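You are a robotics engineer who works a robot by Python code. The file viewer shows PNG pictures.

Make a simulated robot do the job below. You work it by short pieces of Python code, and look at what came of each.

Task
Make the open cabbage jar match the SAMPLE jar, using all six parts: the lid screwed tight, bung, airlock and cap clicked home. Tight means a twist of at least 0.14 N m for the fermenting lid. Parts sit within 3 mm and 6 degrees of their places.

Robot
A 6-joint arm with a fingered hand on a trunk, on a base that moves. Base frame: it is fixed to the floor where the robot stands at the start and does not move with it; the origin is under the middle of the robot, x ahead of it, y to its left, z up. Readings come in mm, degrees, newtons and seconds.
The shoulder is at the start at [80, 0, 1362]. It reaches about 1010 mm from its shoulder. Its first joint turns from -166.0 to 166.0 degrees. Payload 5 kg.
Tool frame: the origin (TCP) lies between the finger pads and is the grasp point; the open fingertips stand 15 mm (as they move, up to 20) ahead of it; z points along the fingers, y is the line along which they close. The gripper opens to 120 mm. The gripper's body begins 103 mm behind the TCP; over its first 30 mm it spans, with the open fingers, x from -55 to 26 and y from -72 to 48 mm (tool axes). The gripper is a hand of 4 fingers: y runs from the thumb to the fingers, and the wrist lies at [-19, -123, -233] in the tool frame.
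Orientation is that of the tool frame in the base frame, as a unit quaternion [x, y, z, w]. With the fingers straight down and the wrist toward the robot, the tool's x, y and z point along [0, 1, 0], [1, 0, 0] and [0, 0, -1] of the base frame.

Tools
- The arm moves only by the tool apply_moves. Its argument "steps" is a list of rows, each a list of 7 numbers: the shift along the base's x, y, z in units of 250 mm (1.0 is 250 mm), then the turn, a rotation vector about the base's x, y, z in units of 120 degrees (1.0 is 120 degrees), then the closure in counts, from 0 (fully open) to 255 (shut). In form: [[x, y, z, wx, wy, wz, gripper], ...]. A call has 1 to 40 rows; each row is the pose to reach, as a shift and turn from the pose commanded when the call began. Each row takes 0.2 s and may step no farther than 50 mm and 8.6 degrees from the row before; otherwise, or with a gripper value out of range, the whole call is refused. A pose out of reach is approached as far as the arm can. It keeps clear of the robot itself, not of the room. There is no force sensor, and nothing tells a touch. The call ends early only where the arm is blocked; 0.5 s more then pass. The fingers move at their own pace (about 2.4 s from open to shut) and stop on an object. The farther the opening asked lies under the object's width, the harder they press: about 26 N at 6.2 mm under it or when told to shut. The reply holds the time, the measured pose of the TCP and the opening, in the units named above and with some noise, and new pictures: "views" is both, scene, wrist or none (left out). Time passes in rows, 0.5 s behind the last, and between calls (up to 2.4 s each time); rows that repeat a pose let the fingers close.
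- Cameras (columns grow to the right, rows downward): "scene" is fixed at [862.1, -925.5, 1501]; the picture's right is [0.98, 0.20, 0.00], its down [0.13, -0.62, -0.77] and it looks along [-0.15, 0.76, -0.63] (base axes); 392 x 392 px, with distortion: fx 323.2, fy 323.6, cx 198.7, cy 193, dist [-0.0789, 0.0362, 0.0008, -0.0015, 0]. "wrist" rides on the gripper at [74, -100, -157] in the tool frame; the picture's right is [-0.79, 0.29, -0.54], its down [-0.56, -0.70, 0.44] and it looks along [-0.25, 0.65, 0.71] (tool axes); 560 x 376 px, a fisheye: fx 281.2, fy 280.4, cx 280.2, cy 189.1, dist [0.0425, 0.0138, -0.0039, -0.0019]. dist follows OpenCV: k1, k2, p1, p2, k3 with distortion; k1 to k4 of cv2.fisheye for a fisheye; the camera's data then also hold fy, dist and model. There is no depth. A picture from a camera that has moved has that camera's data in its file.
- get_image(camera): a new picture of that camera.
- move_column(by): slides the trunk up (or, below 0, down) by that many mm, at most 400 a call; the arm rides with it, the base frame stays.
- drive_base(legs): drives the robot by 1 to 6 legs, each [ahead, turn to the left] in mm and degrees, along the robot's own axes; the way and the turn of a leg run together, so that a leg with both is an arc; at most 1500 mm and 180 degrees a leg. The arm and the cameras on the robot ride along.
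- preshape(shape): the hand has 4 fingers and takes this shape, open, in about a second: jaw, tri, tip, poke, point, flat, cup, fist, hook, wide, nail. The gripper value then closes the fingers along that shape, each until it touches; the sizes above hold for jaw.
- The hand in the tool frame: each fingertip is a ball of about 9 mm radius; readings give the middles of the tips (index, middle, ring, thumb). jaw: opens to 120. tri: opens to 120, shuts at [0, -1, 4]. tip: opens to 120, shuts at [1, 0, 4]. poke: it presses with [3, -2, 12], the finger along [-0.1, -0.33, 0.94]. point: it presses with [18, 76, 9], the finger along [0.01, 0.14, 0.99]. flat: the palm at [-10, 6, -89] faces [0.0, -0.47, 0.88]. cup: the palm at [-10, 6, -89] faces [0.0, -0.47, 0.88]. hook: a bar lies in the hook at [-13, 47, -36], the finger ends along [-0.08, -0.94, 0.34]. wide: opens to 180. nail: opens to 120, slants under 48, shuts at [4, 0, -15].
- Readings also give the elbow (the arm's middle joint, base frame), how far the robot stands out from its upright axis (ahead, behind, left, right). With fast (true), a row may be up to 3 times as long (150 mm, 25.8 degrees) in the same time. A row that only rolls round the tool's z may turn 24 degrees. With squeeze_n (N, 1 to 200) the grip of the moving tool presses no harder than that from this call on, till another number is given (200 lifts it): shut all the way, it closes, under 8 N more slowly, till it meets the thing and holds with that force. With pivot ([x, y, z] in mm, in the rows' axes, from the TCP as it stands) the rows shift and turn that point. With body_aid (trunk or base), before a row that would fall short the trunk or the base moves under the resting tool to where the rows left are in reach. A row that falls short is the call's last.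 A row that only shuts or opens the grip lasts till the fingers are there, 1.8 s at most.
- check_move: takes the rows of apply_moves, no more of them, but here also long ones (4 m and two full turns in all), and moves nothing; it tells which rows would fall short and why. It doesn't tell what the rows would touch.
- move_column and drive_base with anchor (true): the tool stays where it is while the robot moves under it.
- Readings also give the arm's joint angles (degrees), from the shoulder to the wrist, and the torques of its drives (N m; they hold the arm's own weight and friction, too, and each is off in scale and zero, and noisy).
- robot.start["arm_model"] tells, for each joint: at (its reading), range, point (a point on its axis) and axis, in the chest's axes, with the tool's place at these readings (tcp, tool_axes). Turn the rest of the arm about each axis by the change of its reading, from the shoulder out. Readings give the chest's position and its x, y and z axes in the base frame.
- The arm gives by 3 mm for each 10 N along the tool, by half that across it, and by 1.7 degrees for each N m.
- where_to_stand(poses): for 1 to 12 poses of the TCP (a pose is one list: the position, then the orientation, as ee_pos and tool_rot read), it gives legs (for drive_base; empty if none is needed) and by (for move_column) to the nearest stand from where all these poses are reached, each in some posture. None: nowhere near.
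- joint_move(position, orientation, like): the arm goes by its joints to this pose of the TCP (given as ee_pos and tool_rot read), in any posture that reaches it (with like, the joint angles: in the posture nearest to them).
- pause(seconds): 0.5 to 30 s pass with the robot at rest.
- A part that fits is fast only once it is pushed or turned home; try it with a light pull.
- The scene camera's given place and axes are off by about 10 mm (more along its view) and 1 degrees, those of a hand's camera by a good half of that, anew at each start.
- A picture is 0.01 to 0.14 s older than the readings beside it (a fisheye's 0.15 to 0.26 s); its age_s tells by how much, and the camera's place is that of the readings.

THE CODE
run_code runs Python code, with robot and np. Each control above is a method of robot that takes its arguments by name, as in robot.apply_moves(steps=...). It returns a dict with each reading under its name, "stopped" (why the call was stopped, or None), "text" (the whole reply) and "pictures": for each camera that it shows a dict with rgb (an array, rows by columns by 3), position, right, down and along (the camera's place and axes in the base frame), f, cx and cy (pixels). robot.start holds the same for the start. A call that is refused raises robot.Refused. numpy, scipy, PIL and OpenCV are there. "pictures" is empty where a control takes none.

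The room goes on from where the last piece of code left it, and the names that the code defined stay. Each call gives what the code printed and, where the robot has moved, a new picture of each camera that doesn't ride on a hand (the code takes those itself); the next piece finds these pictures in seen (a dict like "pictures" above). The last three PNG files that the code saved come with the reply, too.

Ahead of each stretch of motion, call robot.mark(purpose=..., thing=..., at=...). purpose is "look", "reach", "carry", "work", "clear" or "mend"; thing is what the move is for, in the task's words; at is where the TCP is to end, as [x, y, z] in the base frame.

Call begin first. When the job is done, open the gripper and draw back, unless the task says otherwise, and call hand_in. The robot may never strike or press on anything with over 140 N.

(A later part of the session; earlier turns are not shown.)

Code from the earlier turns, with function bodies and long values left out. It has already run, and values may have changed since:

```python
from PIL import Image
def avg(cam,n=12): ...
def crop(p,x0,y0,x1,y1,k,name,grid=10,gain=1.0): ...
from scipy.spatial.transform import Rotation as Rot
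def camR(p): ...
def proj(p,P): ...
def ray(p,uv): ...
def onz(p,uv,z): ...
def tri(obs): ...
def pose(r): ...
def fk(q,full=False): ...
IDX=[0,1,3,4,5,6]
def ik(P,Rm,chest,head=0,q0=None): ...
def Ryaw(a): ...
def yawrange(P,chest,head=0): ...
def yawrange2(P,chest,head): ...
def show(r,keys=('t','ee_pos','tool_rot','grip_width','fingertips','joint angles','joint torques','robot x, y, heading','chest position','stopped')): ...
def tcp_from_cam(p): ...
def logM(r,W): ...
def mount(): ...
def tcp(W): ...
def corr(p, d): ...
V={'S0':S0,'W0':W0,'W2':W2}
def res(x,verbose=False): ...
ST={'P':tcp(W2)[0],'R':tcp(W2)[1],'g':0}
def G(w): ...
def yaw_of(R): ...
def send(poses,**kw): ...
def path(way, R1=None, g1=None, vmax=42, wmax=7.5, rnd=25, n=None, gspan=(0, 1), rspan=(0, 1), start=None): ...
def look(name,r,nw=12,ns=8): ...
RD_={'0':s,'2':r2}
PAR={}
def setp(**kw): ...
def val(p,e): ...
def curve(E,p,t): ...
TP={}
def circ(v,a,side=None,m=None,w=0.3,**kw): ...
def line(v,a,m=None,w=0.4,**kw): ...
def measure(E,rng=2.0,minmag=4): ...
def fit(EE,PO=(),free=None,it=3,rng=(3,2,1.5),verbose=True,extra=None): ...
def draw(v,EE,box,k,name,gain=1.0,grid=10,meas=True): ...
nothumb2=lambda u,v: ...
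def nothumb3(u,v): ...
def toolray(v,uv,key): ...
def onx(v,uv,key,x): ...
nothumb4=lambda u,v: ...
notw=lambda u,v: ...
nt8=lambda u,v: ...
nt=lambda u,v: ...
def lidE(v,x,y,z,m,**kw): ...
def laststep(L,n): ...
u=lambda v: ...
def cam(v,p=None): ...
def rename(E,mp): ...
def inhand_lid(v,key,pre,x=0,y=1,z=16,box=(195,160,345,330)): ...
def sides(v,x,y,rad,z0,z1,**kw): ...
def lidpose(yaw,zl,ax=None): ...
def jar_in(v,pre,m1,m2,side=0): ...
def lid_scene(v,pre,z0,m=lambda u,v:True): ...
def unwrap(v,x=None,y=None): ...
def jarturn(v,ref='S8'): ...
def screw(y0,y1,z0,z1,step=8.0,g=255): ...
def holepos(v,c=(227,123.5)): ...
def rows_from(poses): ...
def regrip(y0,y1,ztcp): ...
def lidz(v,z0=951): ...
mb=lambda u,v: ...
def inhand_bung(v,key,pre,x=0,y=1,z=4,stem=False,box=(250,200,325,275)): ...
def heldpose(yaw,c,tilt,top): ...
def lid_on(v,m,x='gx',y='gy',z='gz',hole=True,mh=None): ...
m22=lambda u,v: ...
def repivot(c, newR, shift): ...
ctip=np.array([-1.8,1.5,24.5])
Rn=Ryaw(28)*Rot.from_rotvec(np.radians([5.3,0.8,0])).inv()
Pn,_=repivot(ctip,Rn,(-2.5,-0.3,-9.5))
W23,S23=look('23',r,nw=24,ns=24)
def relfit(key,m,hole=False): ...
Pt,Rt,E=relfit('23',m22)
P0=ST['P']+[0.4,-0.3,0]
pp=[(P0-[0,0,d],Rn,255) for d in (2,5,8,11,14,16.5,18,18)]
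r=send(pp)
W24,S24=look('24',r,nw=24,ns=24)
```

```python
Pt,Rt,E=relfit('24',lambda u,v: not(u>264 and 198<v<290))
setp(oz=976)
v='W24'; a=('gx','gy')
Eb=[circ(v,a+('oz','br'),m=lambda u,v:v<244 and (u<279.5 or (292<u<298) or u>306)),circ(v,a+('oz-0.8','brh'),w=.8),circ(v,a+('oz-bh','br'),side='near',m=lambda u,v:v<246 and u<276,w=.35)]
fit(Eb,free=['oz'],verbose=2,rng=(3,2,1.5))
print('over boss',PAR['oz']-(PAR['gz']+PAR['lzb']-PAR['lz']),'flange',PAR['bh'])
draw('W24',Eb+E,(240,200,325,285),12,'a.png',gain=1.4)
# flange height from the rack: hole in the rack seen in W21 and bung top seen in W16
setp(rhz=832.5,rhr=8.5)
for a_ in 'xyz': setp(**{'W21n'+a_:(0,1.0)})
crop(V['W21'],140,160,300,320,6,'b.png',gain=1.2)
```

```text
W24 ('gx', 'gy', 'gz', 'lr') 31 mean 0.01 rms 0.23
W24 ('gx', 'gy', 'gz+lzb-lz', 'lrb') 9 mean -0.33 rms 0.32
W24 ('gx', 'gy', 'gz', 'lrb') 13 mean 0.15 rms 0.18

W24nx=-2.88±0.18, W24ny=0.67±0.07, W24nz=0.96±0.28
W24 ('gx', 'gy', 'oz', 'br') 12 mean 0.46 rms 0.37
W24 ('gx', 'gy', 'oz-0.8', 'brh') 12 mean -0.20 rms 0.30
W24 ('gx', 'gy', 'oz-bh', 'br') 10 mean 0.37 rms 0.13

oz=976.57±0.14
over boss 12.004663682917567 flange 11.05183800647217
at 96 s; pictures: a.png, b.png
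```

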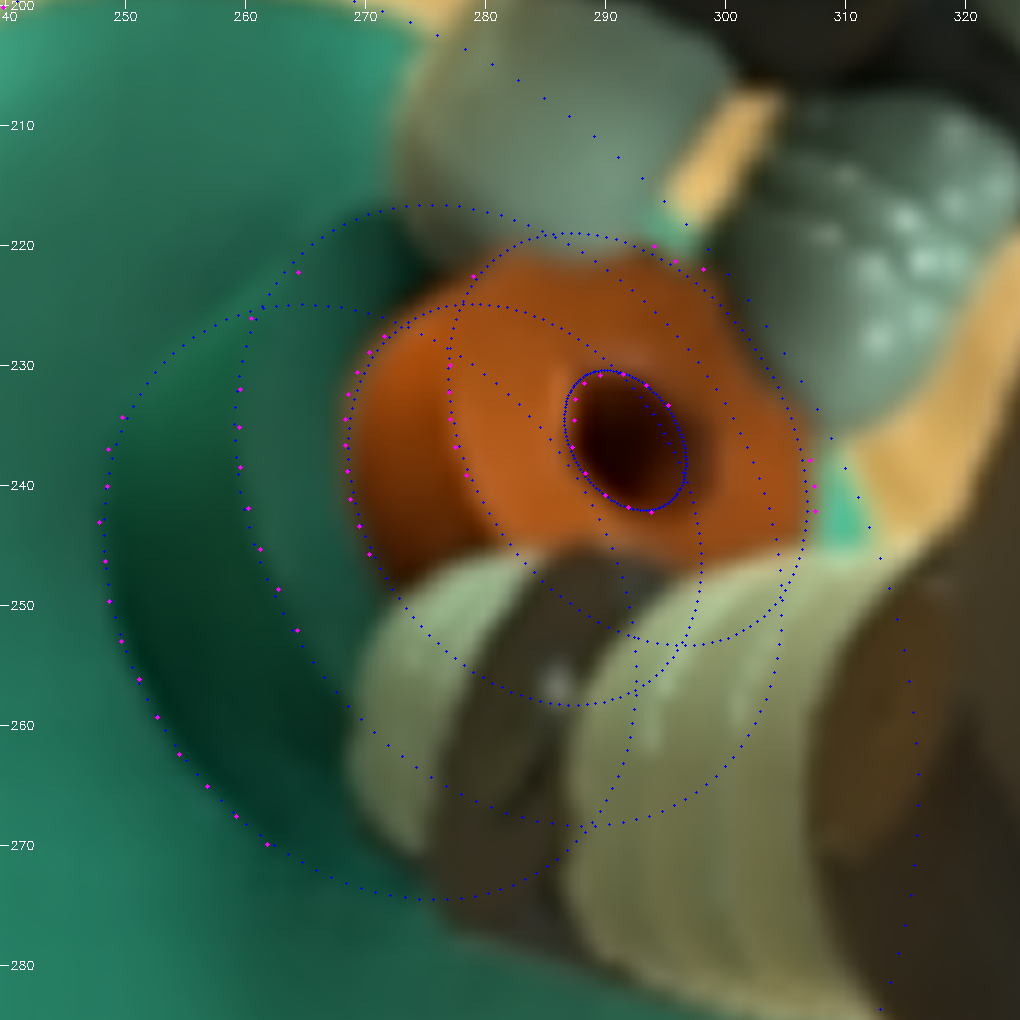

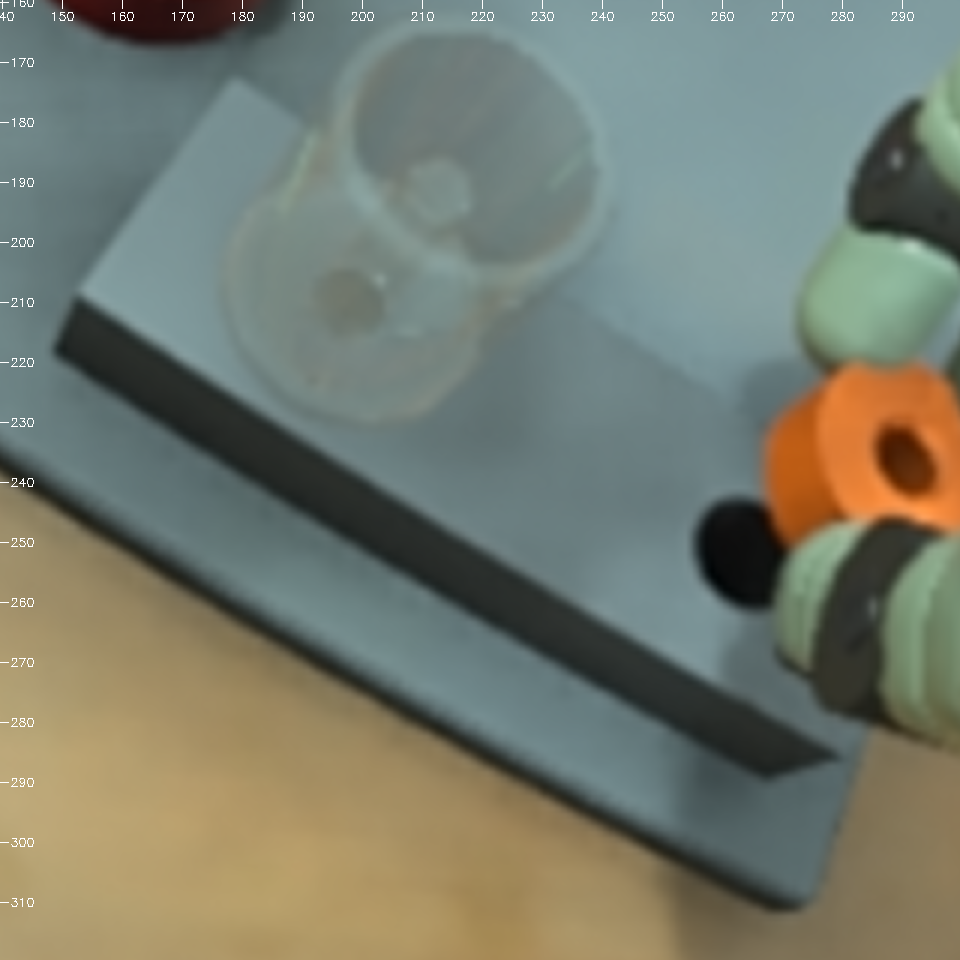

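```python
P0=ST['P'].copy()
pp=[(P0+[0,0,d],Rn,255) for d in (4,7.5,9.3,9.3)]
r=send(pp); show(r)
W25,S25=look('25',r,nw=24,ns=24); TP['25']=tcp(W25)
Pt,Rt,E=relfit('25',lambda u,v: not(u>264 and 198<v<290))
v='W25'
Eb=[circ(v,a+('oz','br'),m=lambda u,v:v<244 and (u<279.5 or (292<u<298) or u>306)),circ(v,a+('oz-0.8','brh'),w=.8),circ(v,a+('oz-bh','br'),side='near',m=lambda u,v:v<246 and u<276,w=.35)]
fit(Eb,free=['oz'],verbose=2,rng=(3,2,1.5))
print('over boss',PAR['oz']-(PAR['gz']+PAR['lzb']-PAR['lz']),'true tcp',Pt)
draw('W25',Eb+E,(240,200,325,285),12,'a.png',gain=1.4)
Image.fromarray(np.hstack([crop(S24,212,110,242,145,18,None,grid=5,gain=1.3),crop(S25,212,110,242,145,18,None,grid=5,gain=1.3)])).save('c.png')
```

```text
t 97.0
ee_pos [756.2, 66.2, 981.9]
tool_rot [0.516, 0.855, 0.036, 0.032]
grip_width 22.3
fingertips [[11.5, 20.5, 4.0], [-11.6, 21.4, 3.0], [-33.0, -5.1, -77.6], [0.1, -17.3, 3.3]]
joint angles [-79.1, 7.7, 0.0, 104.6, -5.4, -70.0, 6.1]
joint torques [-1.53, 15.71, -0.29, 7.33, -0.07, 0.58, -0.18]
robot x, y, heading [229.1, -195.0, -44.8]
chest position [231.5, -196.8, 1508.8]
stopped None
tcp(cam) [755.9  67.3 981.3] cmd [756.3  66.2 983. ] rot err [-0.01 -0.17 -0.14] yaw 27.9
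W25 ('gx', 'gy', 'gz', 'lr') 31 mean 0.02 rms 0.28
W25 ('gx', 'gy', 'gz+lzb-lz', 'lrb') 10 mean -0.33 rms 0.67
W25 ('gx', 'gy', 'gz', 'lrb') 14 mean 0.10 rms 0.17

W25nx=-1.39±0.19, W25ny=-0.93±0.07, W25nz=1.10±0.30
W25 ('gx', 'gy', 'oz', 'br') 13 mean 0.27 rms 0.41
W25 ('gx', 'gy', 'oz-0.8', 'brh') 13 mean -0.19 rms 0.40
W25 ('gx', 'gy', 'oz-bh', 'br') 10 mean 0.01 rms 0.09

oz=977.40±0.12
over boss 12.83084657537529 true tcp [754.53319965  66.37988328 982.36018051]
at 97 s; pictures: scene, a.png, c.png
```

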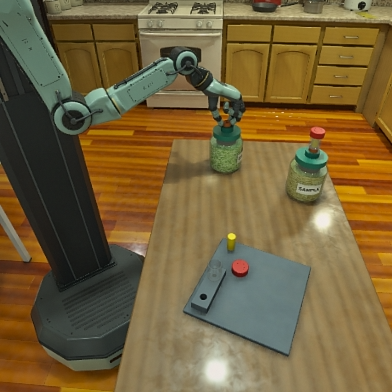

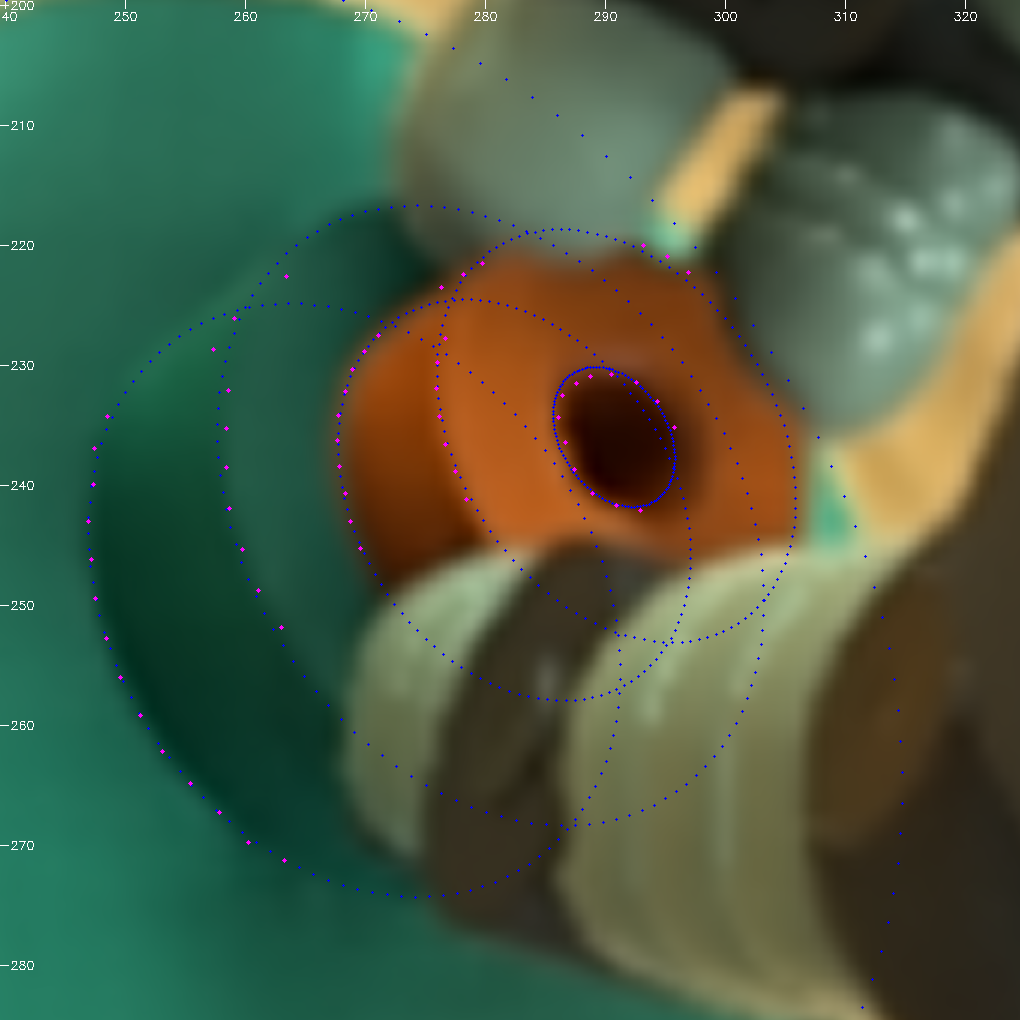

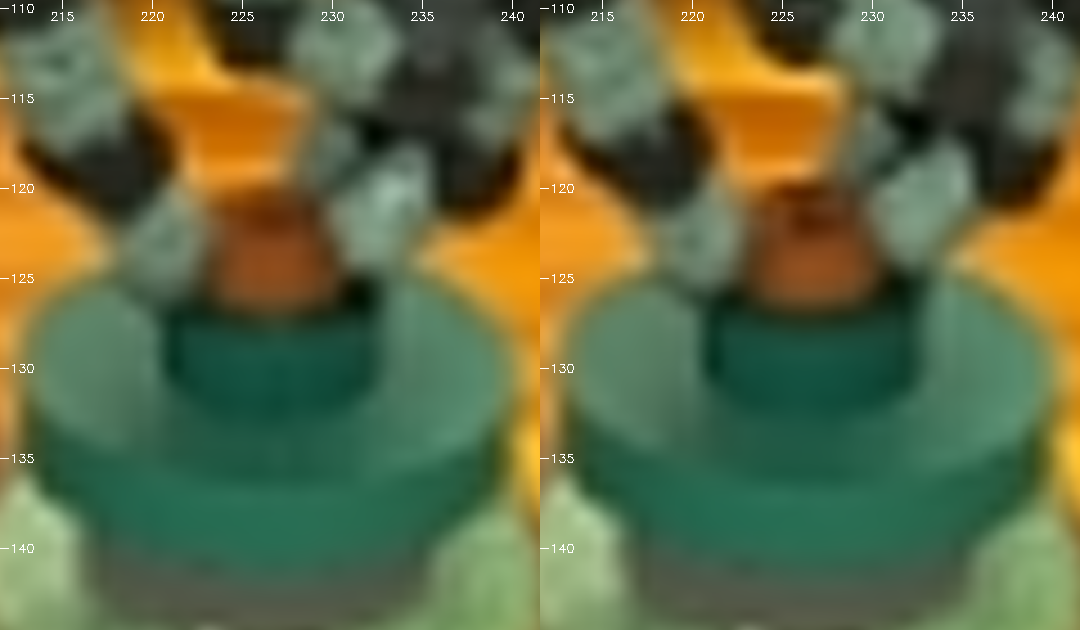

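```python
P0=ST['P'].copy()
pp=[(P0+[0,0,d],Rn,255) for d in (2,3.2,3.2)]
r=send(pp); show(r)
W26,S26=look('26',r,nw=24,ns=24); TP['26']=tcp(W26)
def bung_h(key):
    Pt,Rt,E=relfit(key,lambda u,v: not(u>264 and 198<v<290))
    v='W'+key; a=('gx','gy')
    Eb=[circ(v,a+('oz','br'),m=lambda u,v:v<244 and (u<279.5 or (292<u<298) or u>306)),circ(v,a+('oz-0.8','brh'),w=.8),circ(v,a+('oz-bh','br'),side='near',m=lambda u,v:v<246 and u<276,w=.35)]
    fit(Eb,free=['oz'],verbose=2,rng=(3,2,1.5))
    print('over boss',PAR['oz']-(PAR['gz']+PAR['lzb']-PAR['lz']),'true tcp',Pt)
    draw(v,Eb+E,(240,200,325,285),12,'a.png',gain=1.4)
bung_h('26')
Image.fromarray(np.hstack([crop(S24,212,110,242,145,18,None,grid=5,gain=1.3),crop(S26,212,110,242,145,18,None,grid=5,gain=1.3)])).save('c.png')
```

```text
t 97.7
ee_pos [756.9, 67.4, 986.2]
tool_rot [0.516, 0.855, 0.036, 0.032]
grip_width 22.2
fingertips [[11.5, 20.5, 4.0], [-11.6, 21.4, 3.0], [-33.0, -5.1, -77.6], [-0.5, -17.8, 3.2]]
joint angles [-79.1, 7.8, 0.0, 105.0, -5.3, -70.6, 6.0]
joint torques [-0.48, 17.21, 0.25, 7.43, -0.17, 0.62, -0.13]
robot x, y, heading [229.1, -195.0, -44.8]
chest position [231.1, -196.9, 1508.9]
stopped None
tcp(cam) [756.8  66.4 985.3] cmd [756.3  66.2 986.2] rot err [ 0.06 -0.18 -0.25] yaw 27.8
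W26 ('gx', 'gy', 'gz', 'lr') 30 mean 0.02 rms 0.28
W26 ('gx', 'gy', 'gz+lzb-lz', 'lrb') 9 mean -0.28 rms 0.17
W26 ('gx', 'gy', 'gz', 'lrb') 15 mean 0.06 rms 0.21

W26nx=-2.51±0.19, W26ny=0.11±0.07, W26nz=-0.53±0.29
W26 ('gx', 'gy', 'oz', 'br') 13 mean 0.57 rms 0.59
W26 ('gx', 'gy', 'oz-0.8', 'brh') 16 mean -0.04 rms 0.56
W26 ('gx', 'gy', 'oz-bh', 'br') 10 mean 0.09 rms 0.17

oz=979.19±0.13
over boss 14.621315751594238 true tcp [754.31741944  66.47107104 984.76616412]
at 98 s; pictures: scene, a.png, c.png
```

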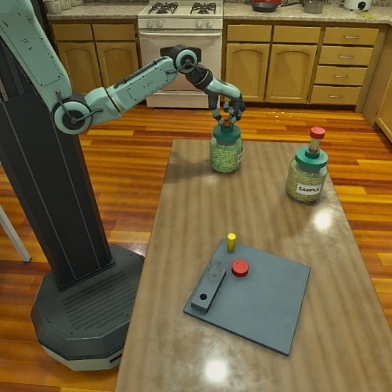

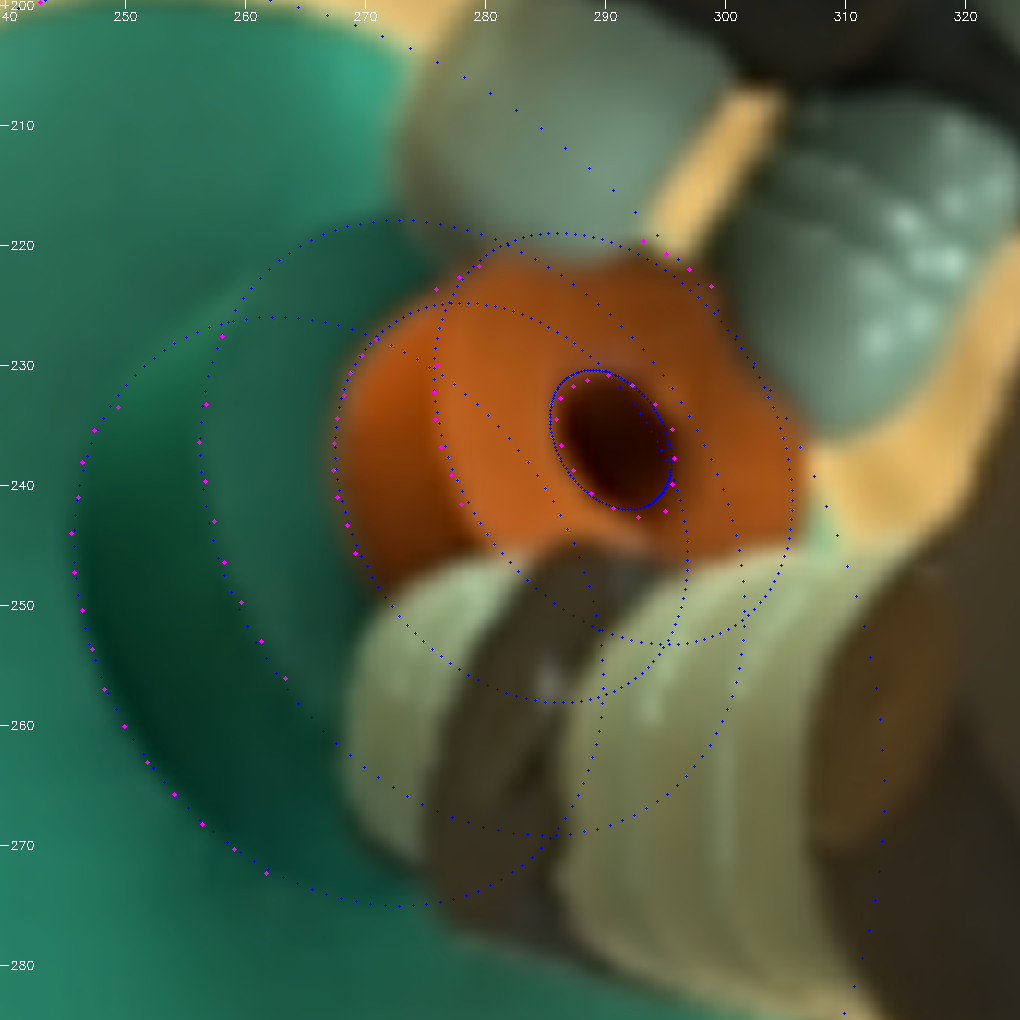

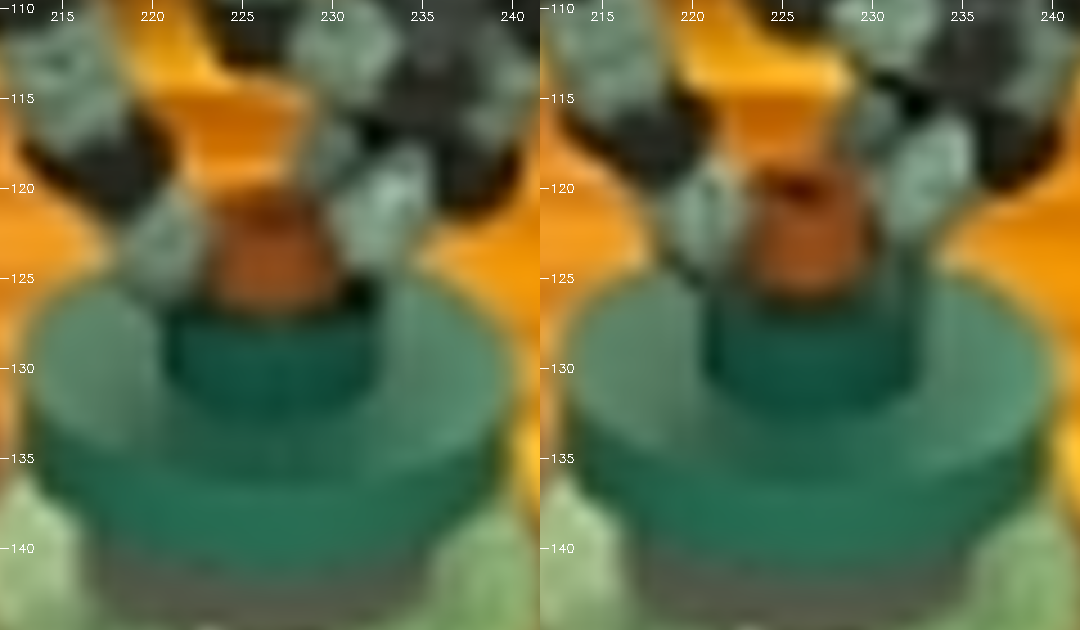

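```python
robot.mark(purpose='work',thing='bung',at=[759,67,989])
Pa=ST['P'].copy(); Pa[2]=980.3
Rp=Ryaw(28)
AXb=np.array([761.0,67.9])
def topose(z,c=(0,2.7,0),R_=Rp): return np.r_[AXb,z]-R_.apply(c)
pp=[(Pa+[0,0,2],Rn,255),(Pa,Rn,255),(Pa,Rn,G(34)),(Pa,Rn,G(34))]
pp+=path([topose(995)],Rp,G(34),n=3,start=pp[-1])
pp+=[(topose(995),Rp,255)]
r=send(pp,squeeze_n=15); show(r)
W27,S27=look('27',r,nw=16,ns=16); TP['27']=tcp(W27)
crop(W27,195,165,345,315,7,'b.png',gain=1.3)
crop(S27,212,105,242,135,30,'c.png',grid=5,gain=1.3)
```

```text
t 102.4
ee_pos [756.7, 67.3, 994.3]
tool_rot [0.516, 0.857, 0.001, 0.001]
grip_width 0.1
fingertips [[10.8, 9.7, 4.5], [-11.0, 5.2, 5.1], [-33.0, -8.3, -66.1], [-0.7, -7.4, 3.1]]
joint angles [-78.3, 11.8, 0.0, 103.4, -3.5, -78.2, 5.3]
joint torques [-0.02, 19.18, -0.93, 7.94, -0.29, 0.79, -0.14]
robot x, y, heading [229.1, -195.0, -44.8]
chest position [231.0, -196.9, 1508.9]
stopped None
tcp(cam) [758.7  67.6 994.3] cmd [758.6  66.6 995. ] rot err [ 0.1  -0.05 -0.25] yaw 27.8
at 102 s; pictures: scene, b.png, c.png
```

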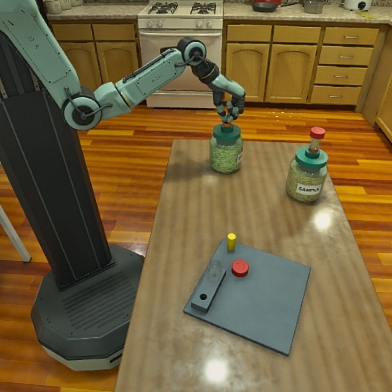

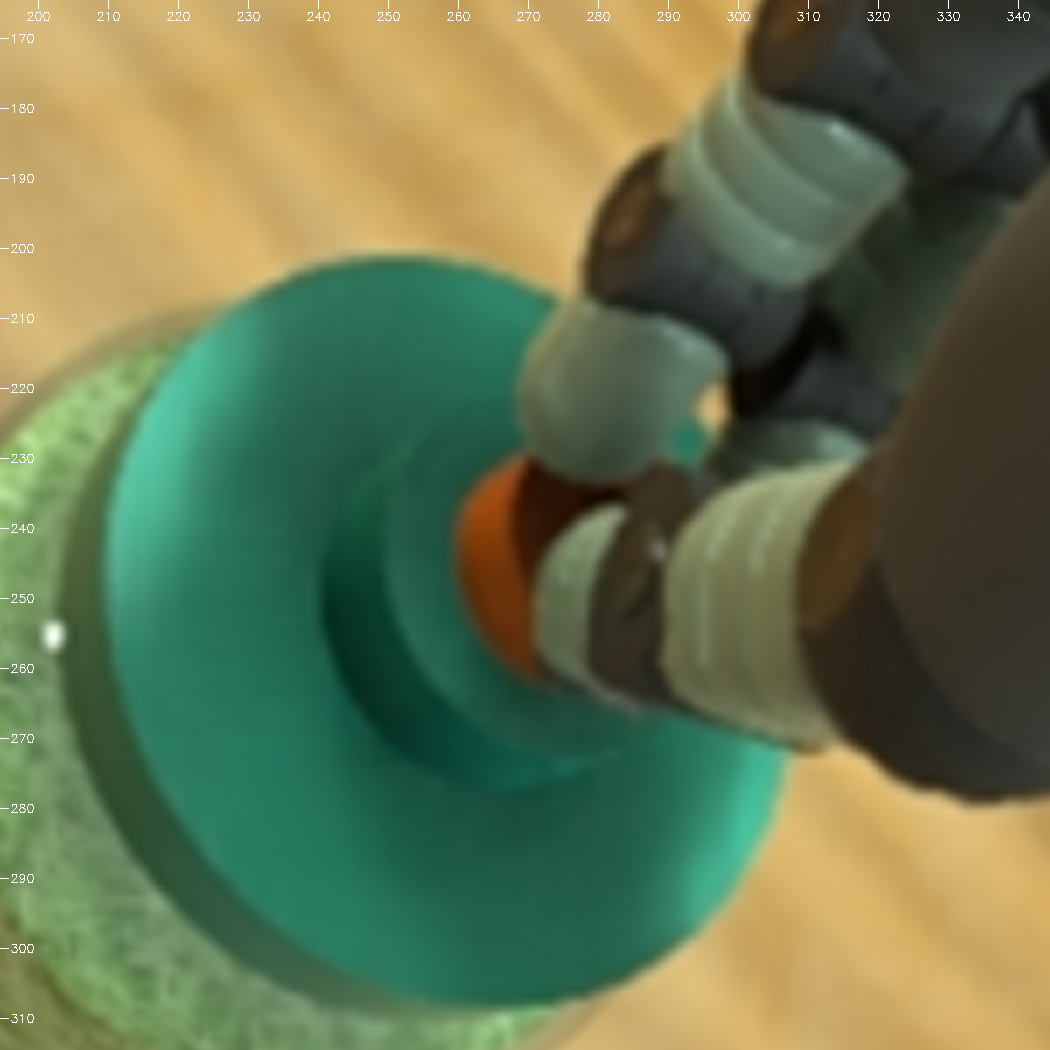

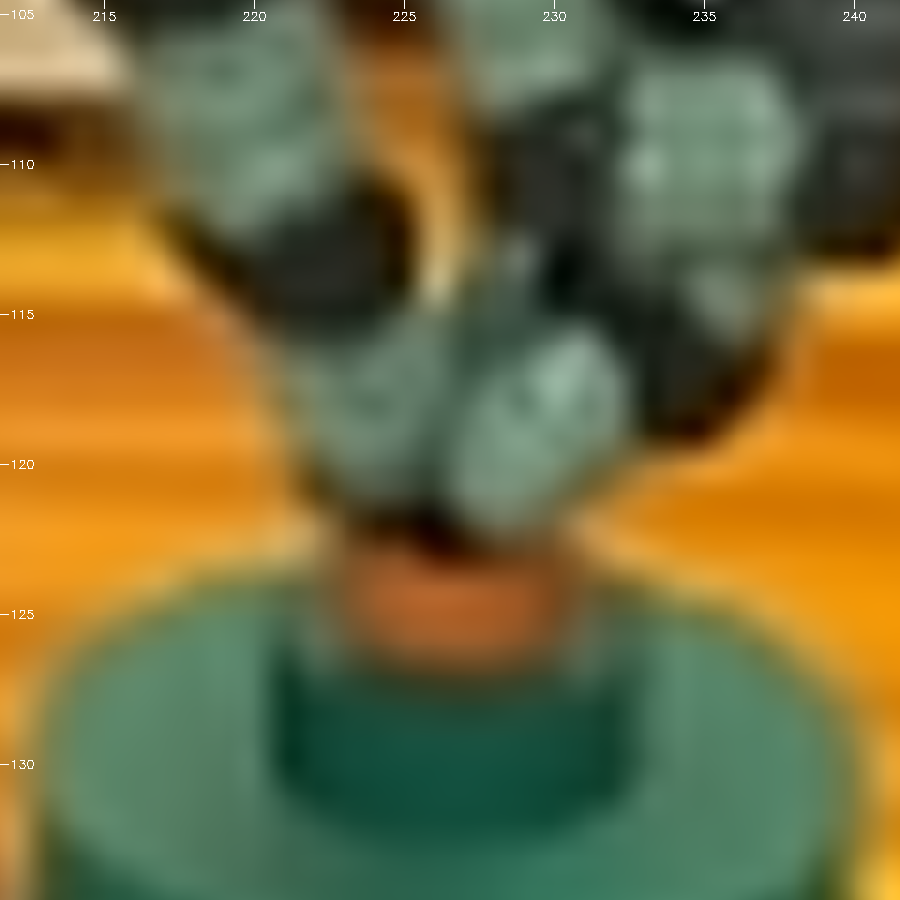

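```python
def bung_h2(key):
    Pt,Rt,E=relfit(key,lambda u,v: not(u>264 and 196<v<280))
    v='W'+key; a=('gx','gy')
    Eb=[circ(v,a+('oz-bh','br'),side='near',m=lambda u,v:u<272,w=.35)]
    PAR['oz']=977
    fit(Eb,free=['oz'],verbose=2,rng=(3,2,1.5))
    print('flange bottom over boss',PAR['oz']-PAR['bh']-(PAR['gz']+PAR['lzb']-PAR['lz']),'true tcp',Pt)
    return Eb+E
bung_h2('27')
pp=[(topose(z),Rp,255) for z in (992,989,986,983,980.5,978.5,978.5)]
r=send(pp); show(r)
W28,S28=look('28',r,nw=24,ns=24); TP['28']=tcp(W28)
E=bung_h2('28'); draw('W28',E,(235,195,325,285),11,'a.png',gain=1.4)
Image.fromarray(np.hstack([crop(S27,212,110,242,145,18,None,grid=5,gain=1.3),crop(S28,212,110,242,145,18,None,grid=5,gain=1.3)])).save('c.png')
```

```text
W27 ('gx', 'gy', 'gz', 'lr') 34 mean -0.02 rms 0.15
W27 ('gx', 'gy', 'gz+lzb-lz', 'lrb') 16 mean -0.18 rms 0.22
W27 ('gx', 'gy', 'gz', 'lrb') 18 mean 0.12 rms 0.41

W27nx=-2.20±0.15, W27ny=-0.28±0.06, W27nz=1.48±0.28
W27 ('gx', 'gy', 'oz-bh', 'br') 17 mean 0.06 rms 0.34

oz=978.11±0.18
flange bottom over boss 2.4882157749578937 true tcp [756.45539986  67.36385436 995.77857231]
t 103.9
ee_pos [758.1, 67.8, 992.5]
tool_rot [0.516, 0.857, 0.008, 0.0]
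grip_width 0.1
fingertips [[12.3, 5.8, 4.8], [-11.6, 3.4, 4.8], [-32.9, -4.7, -78.1], [1.0, -4.0, 2.6]]
joint angles [-78.1, 11.7, 0.0, 102.7, -3.1, -76.8, 5.2]
joint torques [1.23, 6.36, -0.34, -3.55, -0.51, -1.07, -0.48]
robot x, y, heading [229.1, -195.0, -44.8]
chest position [226.4, -197.5, 1508.4]
stopped None
tcp(cam) [759.2  68.4 992.4] cmd [758.6  66.6 978.5] rot err [ 0.79 -0.56 -0.03] yaw 28.0
W28 ('gx', 'gy', 'gz', 'lr') 35 mean 0.03 rms 0.27
W28 ('gx', 'gy', 'gz+lzb-lz', 'lrb') 16 mean -0.26 rms 0.16
W28 ('gx', 'gy', 'gz', 'lrb') 18 mean 0.05 rms 0.36

W28nx=-2.62±0.15, W28ny=-0.77±0.06, W28nz=1.49±0.29
W28 ('gx', 'gy', 'oz-bh', 'br') 16 mean 0.06 rms 0.17

oz=976.93±0.16
flange bottom over boss 1.3086842385243926 true tcp [756.5835046   67.6089211  993.89301811]
at 104 s; pictures: scene, a.png, c.png
```

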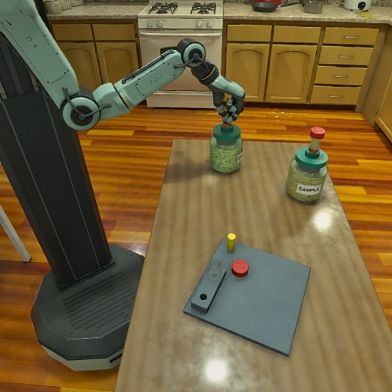

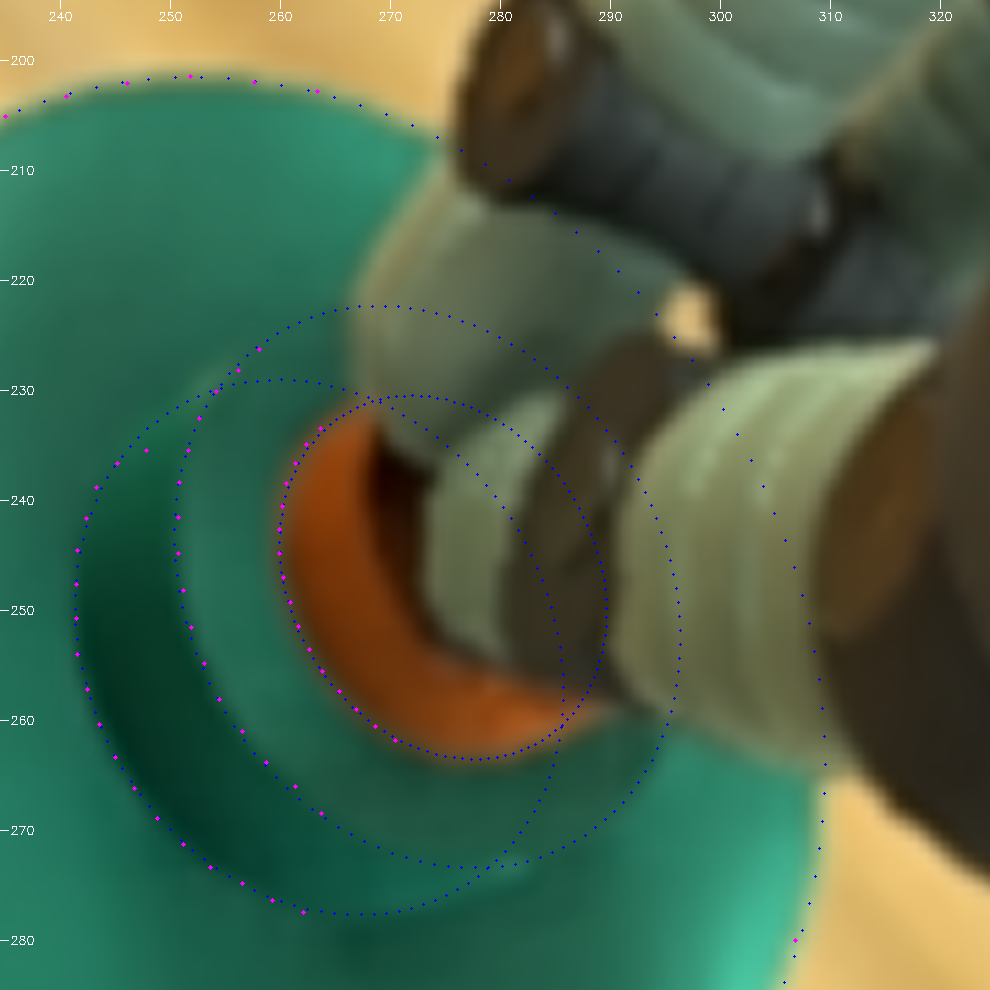

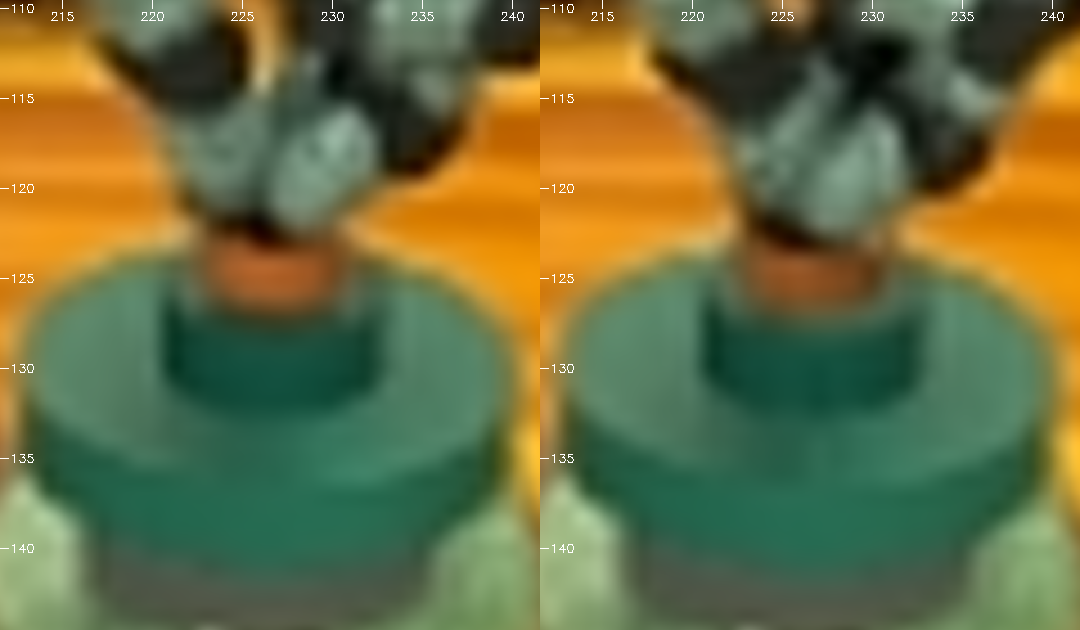

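```python
def force(r1_,r0_):
    q=np.array(r1_['joint angles']); J=[]
    p0,R0=fk(q)
    for i in IDX:
        d=q.copy(); d[i]+=0.01; p1,R1=fk(d); J.append((p1-p0)/np.radians(0.01)/1000)
    J=np.array(J); dt=(np.array(r1_['joint torques'])-np.array(r0_['joint torques']))[IDX]
    w=np.array([1/.5,1/1.0,1/.7,1/.3,1/.3,1/.15])
    F=np.linalg.lstsq(J*w[:,None],-dt*w,rcond=None)[0]
    return (np.array(r1_['chest axes']).T@F).round(1)
print(force(RD_['28'],RD_['27']),force(RD_['24'],RD_['23']),force(RD_['12'],RD_['11']))
pp=[(topose(z),Rp,g) for z,g in ((985,255),(992,255),(997,255),(1000,G(15)),(1001,G(30)),(1001,G(40)))]
r=send(pp); show(r)
W29,S29=look('29',r,nw=24,ns=24); TP['29']=tcp(W29)
E=bung_h2('29'); draw('W29',E,(225,195,325,295),10,'a.png',gain=1.4)
Image.fromarray(np.hstack([crop(S27,212,110,242,145,18,None,grid=5,gain=1.3),crop(S29,212,110,242,145,18,None,grid=5,gain=1.3)])).save('c.png')
```

```text
[-6.3 -2.6 27.5] [ 1.5 -0.2  9.6] [-0.8 -1.9  8.7]
t 106.2
ee_pos [758.7, 66.7, 1000.7]
tool_rot [0.517, 0.856, 0.0, 0.001]
grip_width 38.6
fingertips [[10.4, 29.0, 5.2], [-11.0, 29.3, 3.3], [-32.8, -8.2, -66.0], [0.2, -29.5, 3.8]]
joint angles [-78.1, 12.1, 0.0, 104.1, -3.3, -79.2, 5.1]
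joint torques [-0.02, 18.31, 0.36, 7.69, -0.26, 0.97, -0.08]
robot x, y, heading [229.1, -195.0, -44.8]
chest position [231.3, -195.9, 1507.9]
stopped None
tcp(cam) [ 759.3   67.  1001.6] cmd [ 758.6   66.6 1001. ] rot err [-0.   -0.1  -0.21] yaw 27.8
W29 ('gx', 'gy', 'gz', 'lr') 34 mean -0.01 rms 0.22
W29 ('gx', 'gy', 'gz+lzb-lz', 'lrb') 17 mean 0.04 rms 0.51
W29 ('gx', 'gy', 'gz', 'lrb') 19 mean 0.22 rms 0.57

W29nx=-1.86±0.15, W29ny=-0.44±0.07, W29nz=0.34±0.30
W29 ('gx', 'gy', 'oz-bh', 'br') 18 mean 0.05 rms 0.26

oz=977.08±0.18
flange bottom over boss 1.4563973781270079 true tcp [ 757.40449132   66.58065286 1001.96211037]
at 106 s; pictures: scene, a.png, c.png
```

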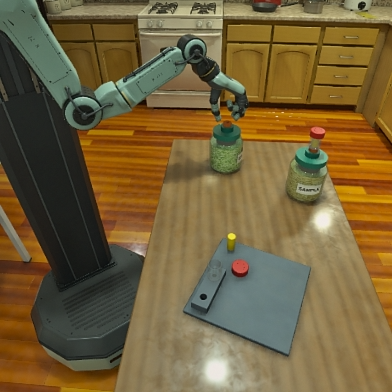

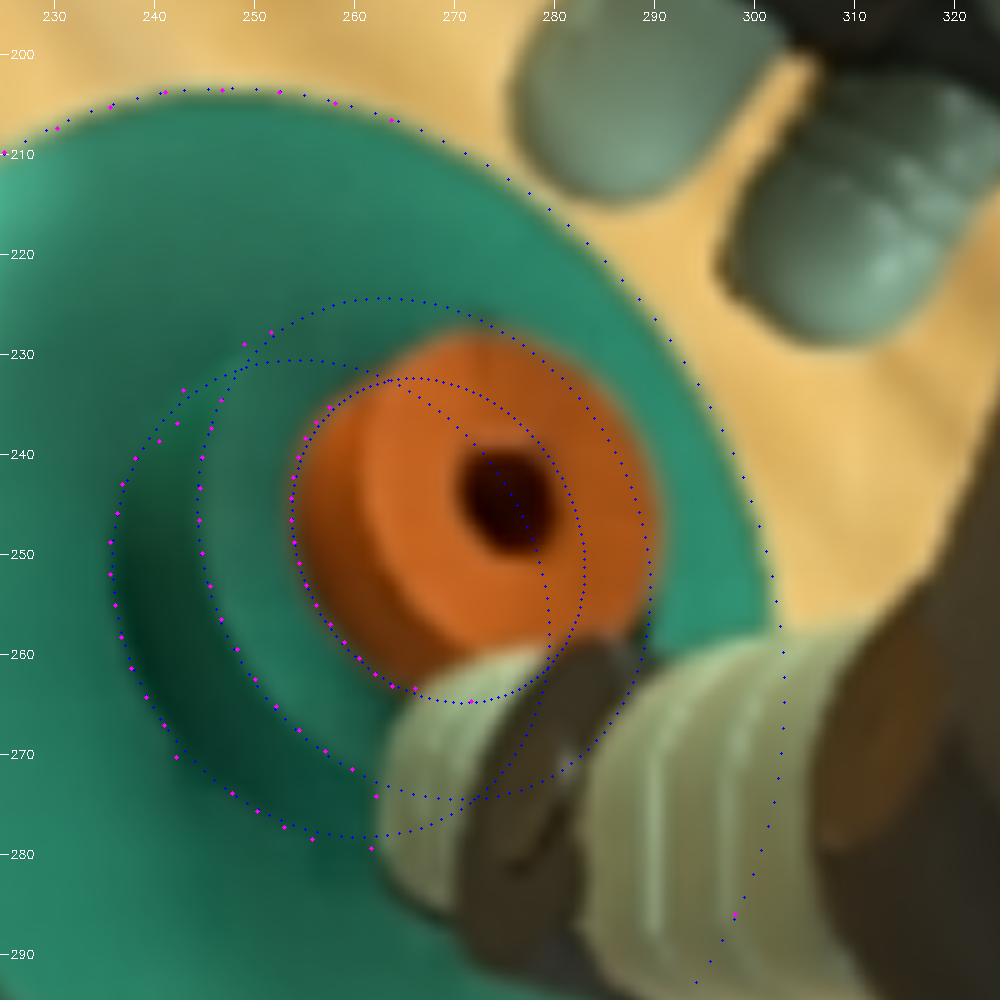

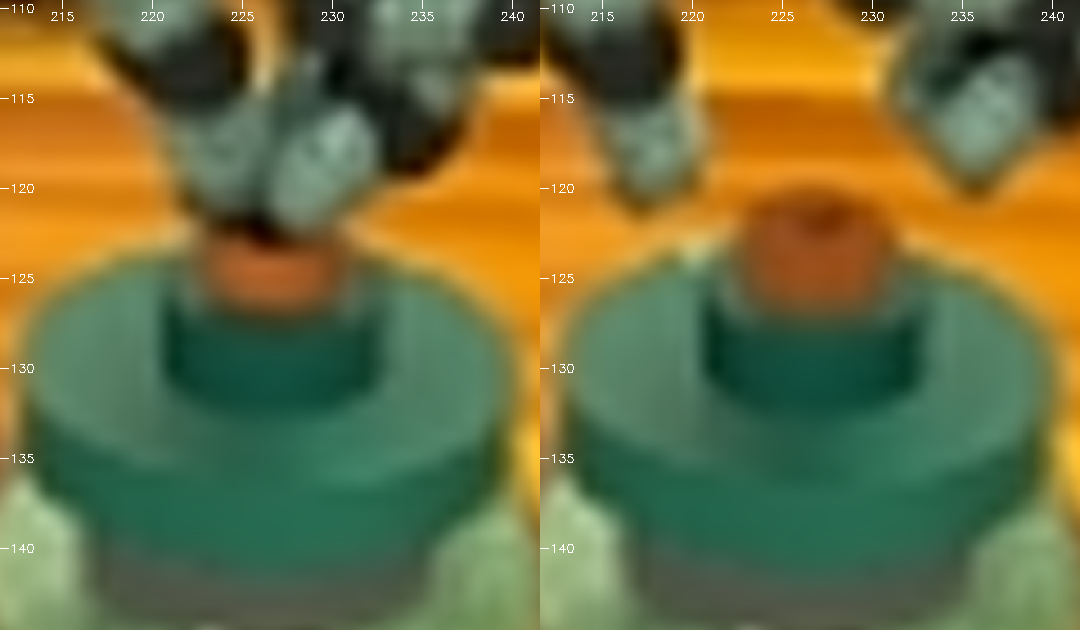

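```python
import io,contextlib
rowsA=[];rhs=[];cs=[]
for key in ['12','13','14','15']+[f't{i}' for i in range(1,12)]:
    with contextlib.redirect_stdout(io.StringIO()):
        inhand_lid('W'+key,key,'kk',-2,3,16.5)
    c=np.array([PAR['kkx'],PAR['kky'],PAR['kkz']]); Pt,Rt=TP[key]; Pt=(Pt+np.array(RD_[key]['ee_pos']))/2
    w_=Pt+Rt.apply(c); M=Rt.as_matrix()[:2,:2]
    rowsA+=[np.c_[np.eye(2),M]]; rhs+=[w_[:2]]; print(key,round(yaw_of(Rt)),c.round(1),w_.round(1),RD_[key]['fingertips'][0],RD_[key]['fingertips'][3])
sol=np.linalg.lstsq(np.vstack(rowsA),np.concatenate(rhs),rcond=None)[0]; print('axis',sol[:2],'bias in tool frame',sol[2:])
```

```text
12 140 [-1.8  3.1 16.7] [763.1  70.8 953.6] [10.8, 27.1, 4.2] [0.8, -25.7, 2.9]
13 -40 [-3.3  3.1 16.4] [762.5  67.7 952.1] [10.8, 27.1, 4.2] [-0.4, -25.1, 3.3]
14 -85 [-2.6  3.9 16.9] [762.4  68.5 951. ] [11.6, 27.2, 5.0] [1.2, -25.5, 3.8]
15 140 [-1.2  3.3 16.3] [761.6  71.1 950.9] [11.2, 28.4, 4.5] [0.0, -26.1, 2.0]
t1 82 [-1.8  3.2 15.5] [764.1  70.4 951.3] [11.2, 28.4, 4.5] [0.1, -24.5, 1.4]
t2 57 [-1.8  3.3 16.8] [763.6  70.3 949.4] [11.2, 28.4, 4.5] [0.1, -24.5, 1.4]
t3 32 [-1.7  3.4 16.7] [764.   69.5 949.3] [10.5, 27.1, 3.5] [-0.2, -25.8, 2.3]
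t4 7 [-1.8  3.4 16.8] [762.4  67.9 949.1] [11.4, 28.5, 4.4] [0.2, -25.1, 2.7]
t5 -18 [-1.8  2.9 17. ] [762.1  67.7 948.6] [11.0, 27.1, 5.0] [1.5, -25.2, 3.9]
t6 -43 [-1.9  3.6 16.9] [761.8  67.  949. ] [11.0, 27.1, 5.0] [0.3, -25.4, 3.6]
t7 -68 [-1.9  3.4 16.3] [761.9  69.3 949.3] [11.0, 27.1, 5.0] [0.3, -25.4, 3.6]
t8 88 [-3.   2.4 14.1] [763.6  69.7 951. ] [11.2, 27.0, 3.9] [0.0, -26.0, 1.9]
t9 63 [-3.1  3.2 16.6] [763.8  69.  947.6] [11.2, 27.0, 3.9] [0.0, -26.0, 1.9]
t10 38 [-3.6  3.2 16.8] [763.9  69.1 946.6] [11.5, 26.3, 3.9] [-2.1, -25.9, 2.0]
t11 13 [-4.3  2.6 16.6] [763.3  68.9 947.5] [11.5, 26.3, 3.9] [-3.4, -26.2, 2.1]
axis [762.39860043  69.43117535] bias in tool frame [-1.12960067  0.77030635]
at 106 s; pictures: a.png
```

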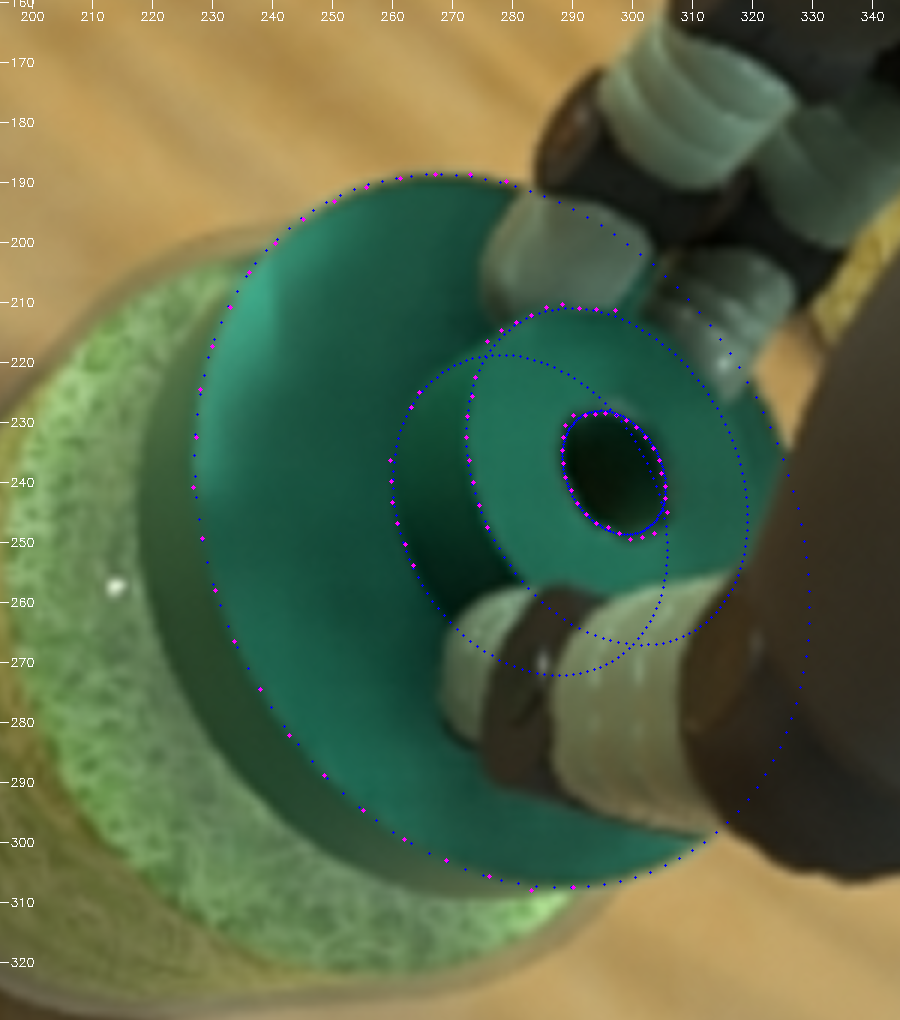

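```python
setp(ax=802.4,ay=-450.6,az=876.5,aro=18.5,ari=16,azt=865.5,art=4.3,azb=835,arb=18.5,arh=5.5,azh=832.5,W21nx=(0,1),W21ny=(0,1),W21nz=(0,1))
EA=[]
for v in ('W16','W21'):
    EA+=[circ(v,('ax','ay','az','ari'),minmag=1.5),circ(v,('ax','ay','az','aro'),side='far',minmag=1.0,w=.5),circ(v,('ax','ay','azt','art'),side='far',minmag=1.5,w=.5),circ(v,('ax','ay','azb','arb'),side='near',minmag=1.5,w=.4),circ(v,('ax','ay','azh','arh'),minmag=1.5,w=.4)]
EA+=[circ('W2',('ax','ay','az','ari'),minmag=1.5,w=.5),circ('S0',('ax','ay','az','ari'),minmag=1.0,w=.5),circ('S0',('ax','ay','azh','arh'),minmag=1.0,w=.5)]
EA+=[circ('W21',('bx','by','azh','rhr'),m=lambda u,v:u<266)]
fit(EA,free=['ax','ay','az','aro','ari','azt','art','azb','arb','arh','azh','rhr','W21nx','W21ny','W21nz'],verbose=2,rng=(2,1.2,1.0))
draw('W16',EA,(165,150,255,240),11,'a.png',gain=1.4); draw('S0',EA,(200,250,230,290),25,'b.png',gain=1.5)
```

```text
W16 ('ax', 'ay', 'az', 'ari') 36 mean -0.07 rms 0.40
W16 ('ax', 'ay', 'az', 'aro') 15 mean 0.14 rms 0.46
W16 ('ax', 'ay', 'azt', 'art') 9 mean -0.08 rms 0.23
W16 ('ax', 'ay', 'azb', 'arb') 23 mean -0.08 rms 0.29
W16 ('ax', 'ay', 'azh', 'arh') 18 mean -0.05 rms 0.23
W21 ('ax', 'ay', 'az', 'ari') 39 mean -0.04 rms 0.48
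W21 ('ax', 'ay', 'az', 'aro') 17 mean -0.20 rms 0.57
W21 ('ax', 'ay', 'azt', 'art') 8 mean 0.10 rms 0.24
W21 ('ax', 'ay', 'azb', 'arb') 20 mean 0.09 rms 0.29
W21 ('ax', 'ay', 'azh', 'arh') 17 mean 0.03 rms 0.27
W2 ('ax', 'ay', 'az', 'ari') 17 mean 0.50 rms 0.43
S0 ('ax', 'ay', 'az', 'ari') 12 mean 0.07 rms 0.35
S0 ('ax', 'ay', 'azh', 'arh') 12 mean 0.04 rms 0.27
W21 ('bx', 'by', 'azh', 'rhr') 16 mean -0.00 rms 0.07

ax=802.60±0.12, ay=-450.99±0.07, az=875.78±0.20, aro=16.93±0.09, ari=15.93±0.05, azt=866.42±0.47, art=3.87±0.19, azb=831.38±0.45, arb=17.47±0.13, arh=4.79±0.07, azh=832.28±0.21, rhr=8.07±0.09, W21nx=0.65±0.18, W21ny=-0.74±0.12, W21nz=-2.42±0.34
at 106 s; pictures: a.png, b.png
```

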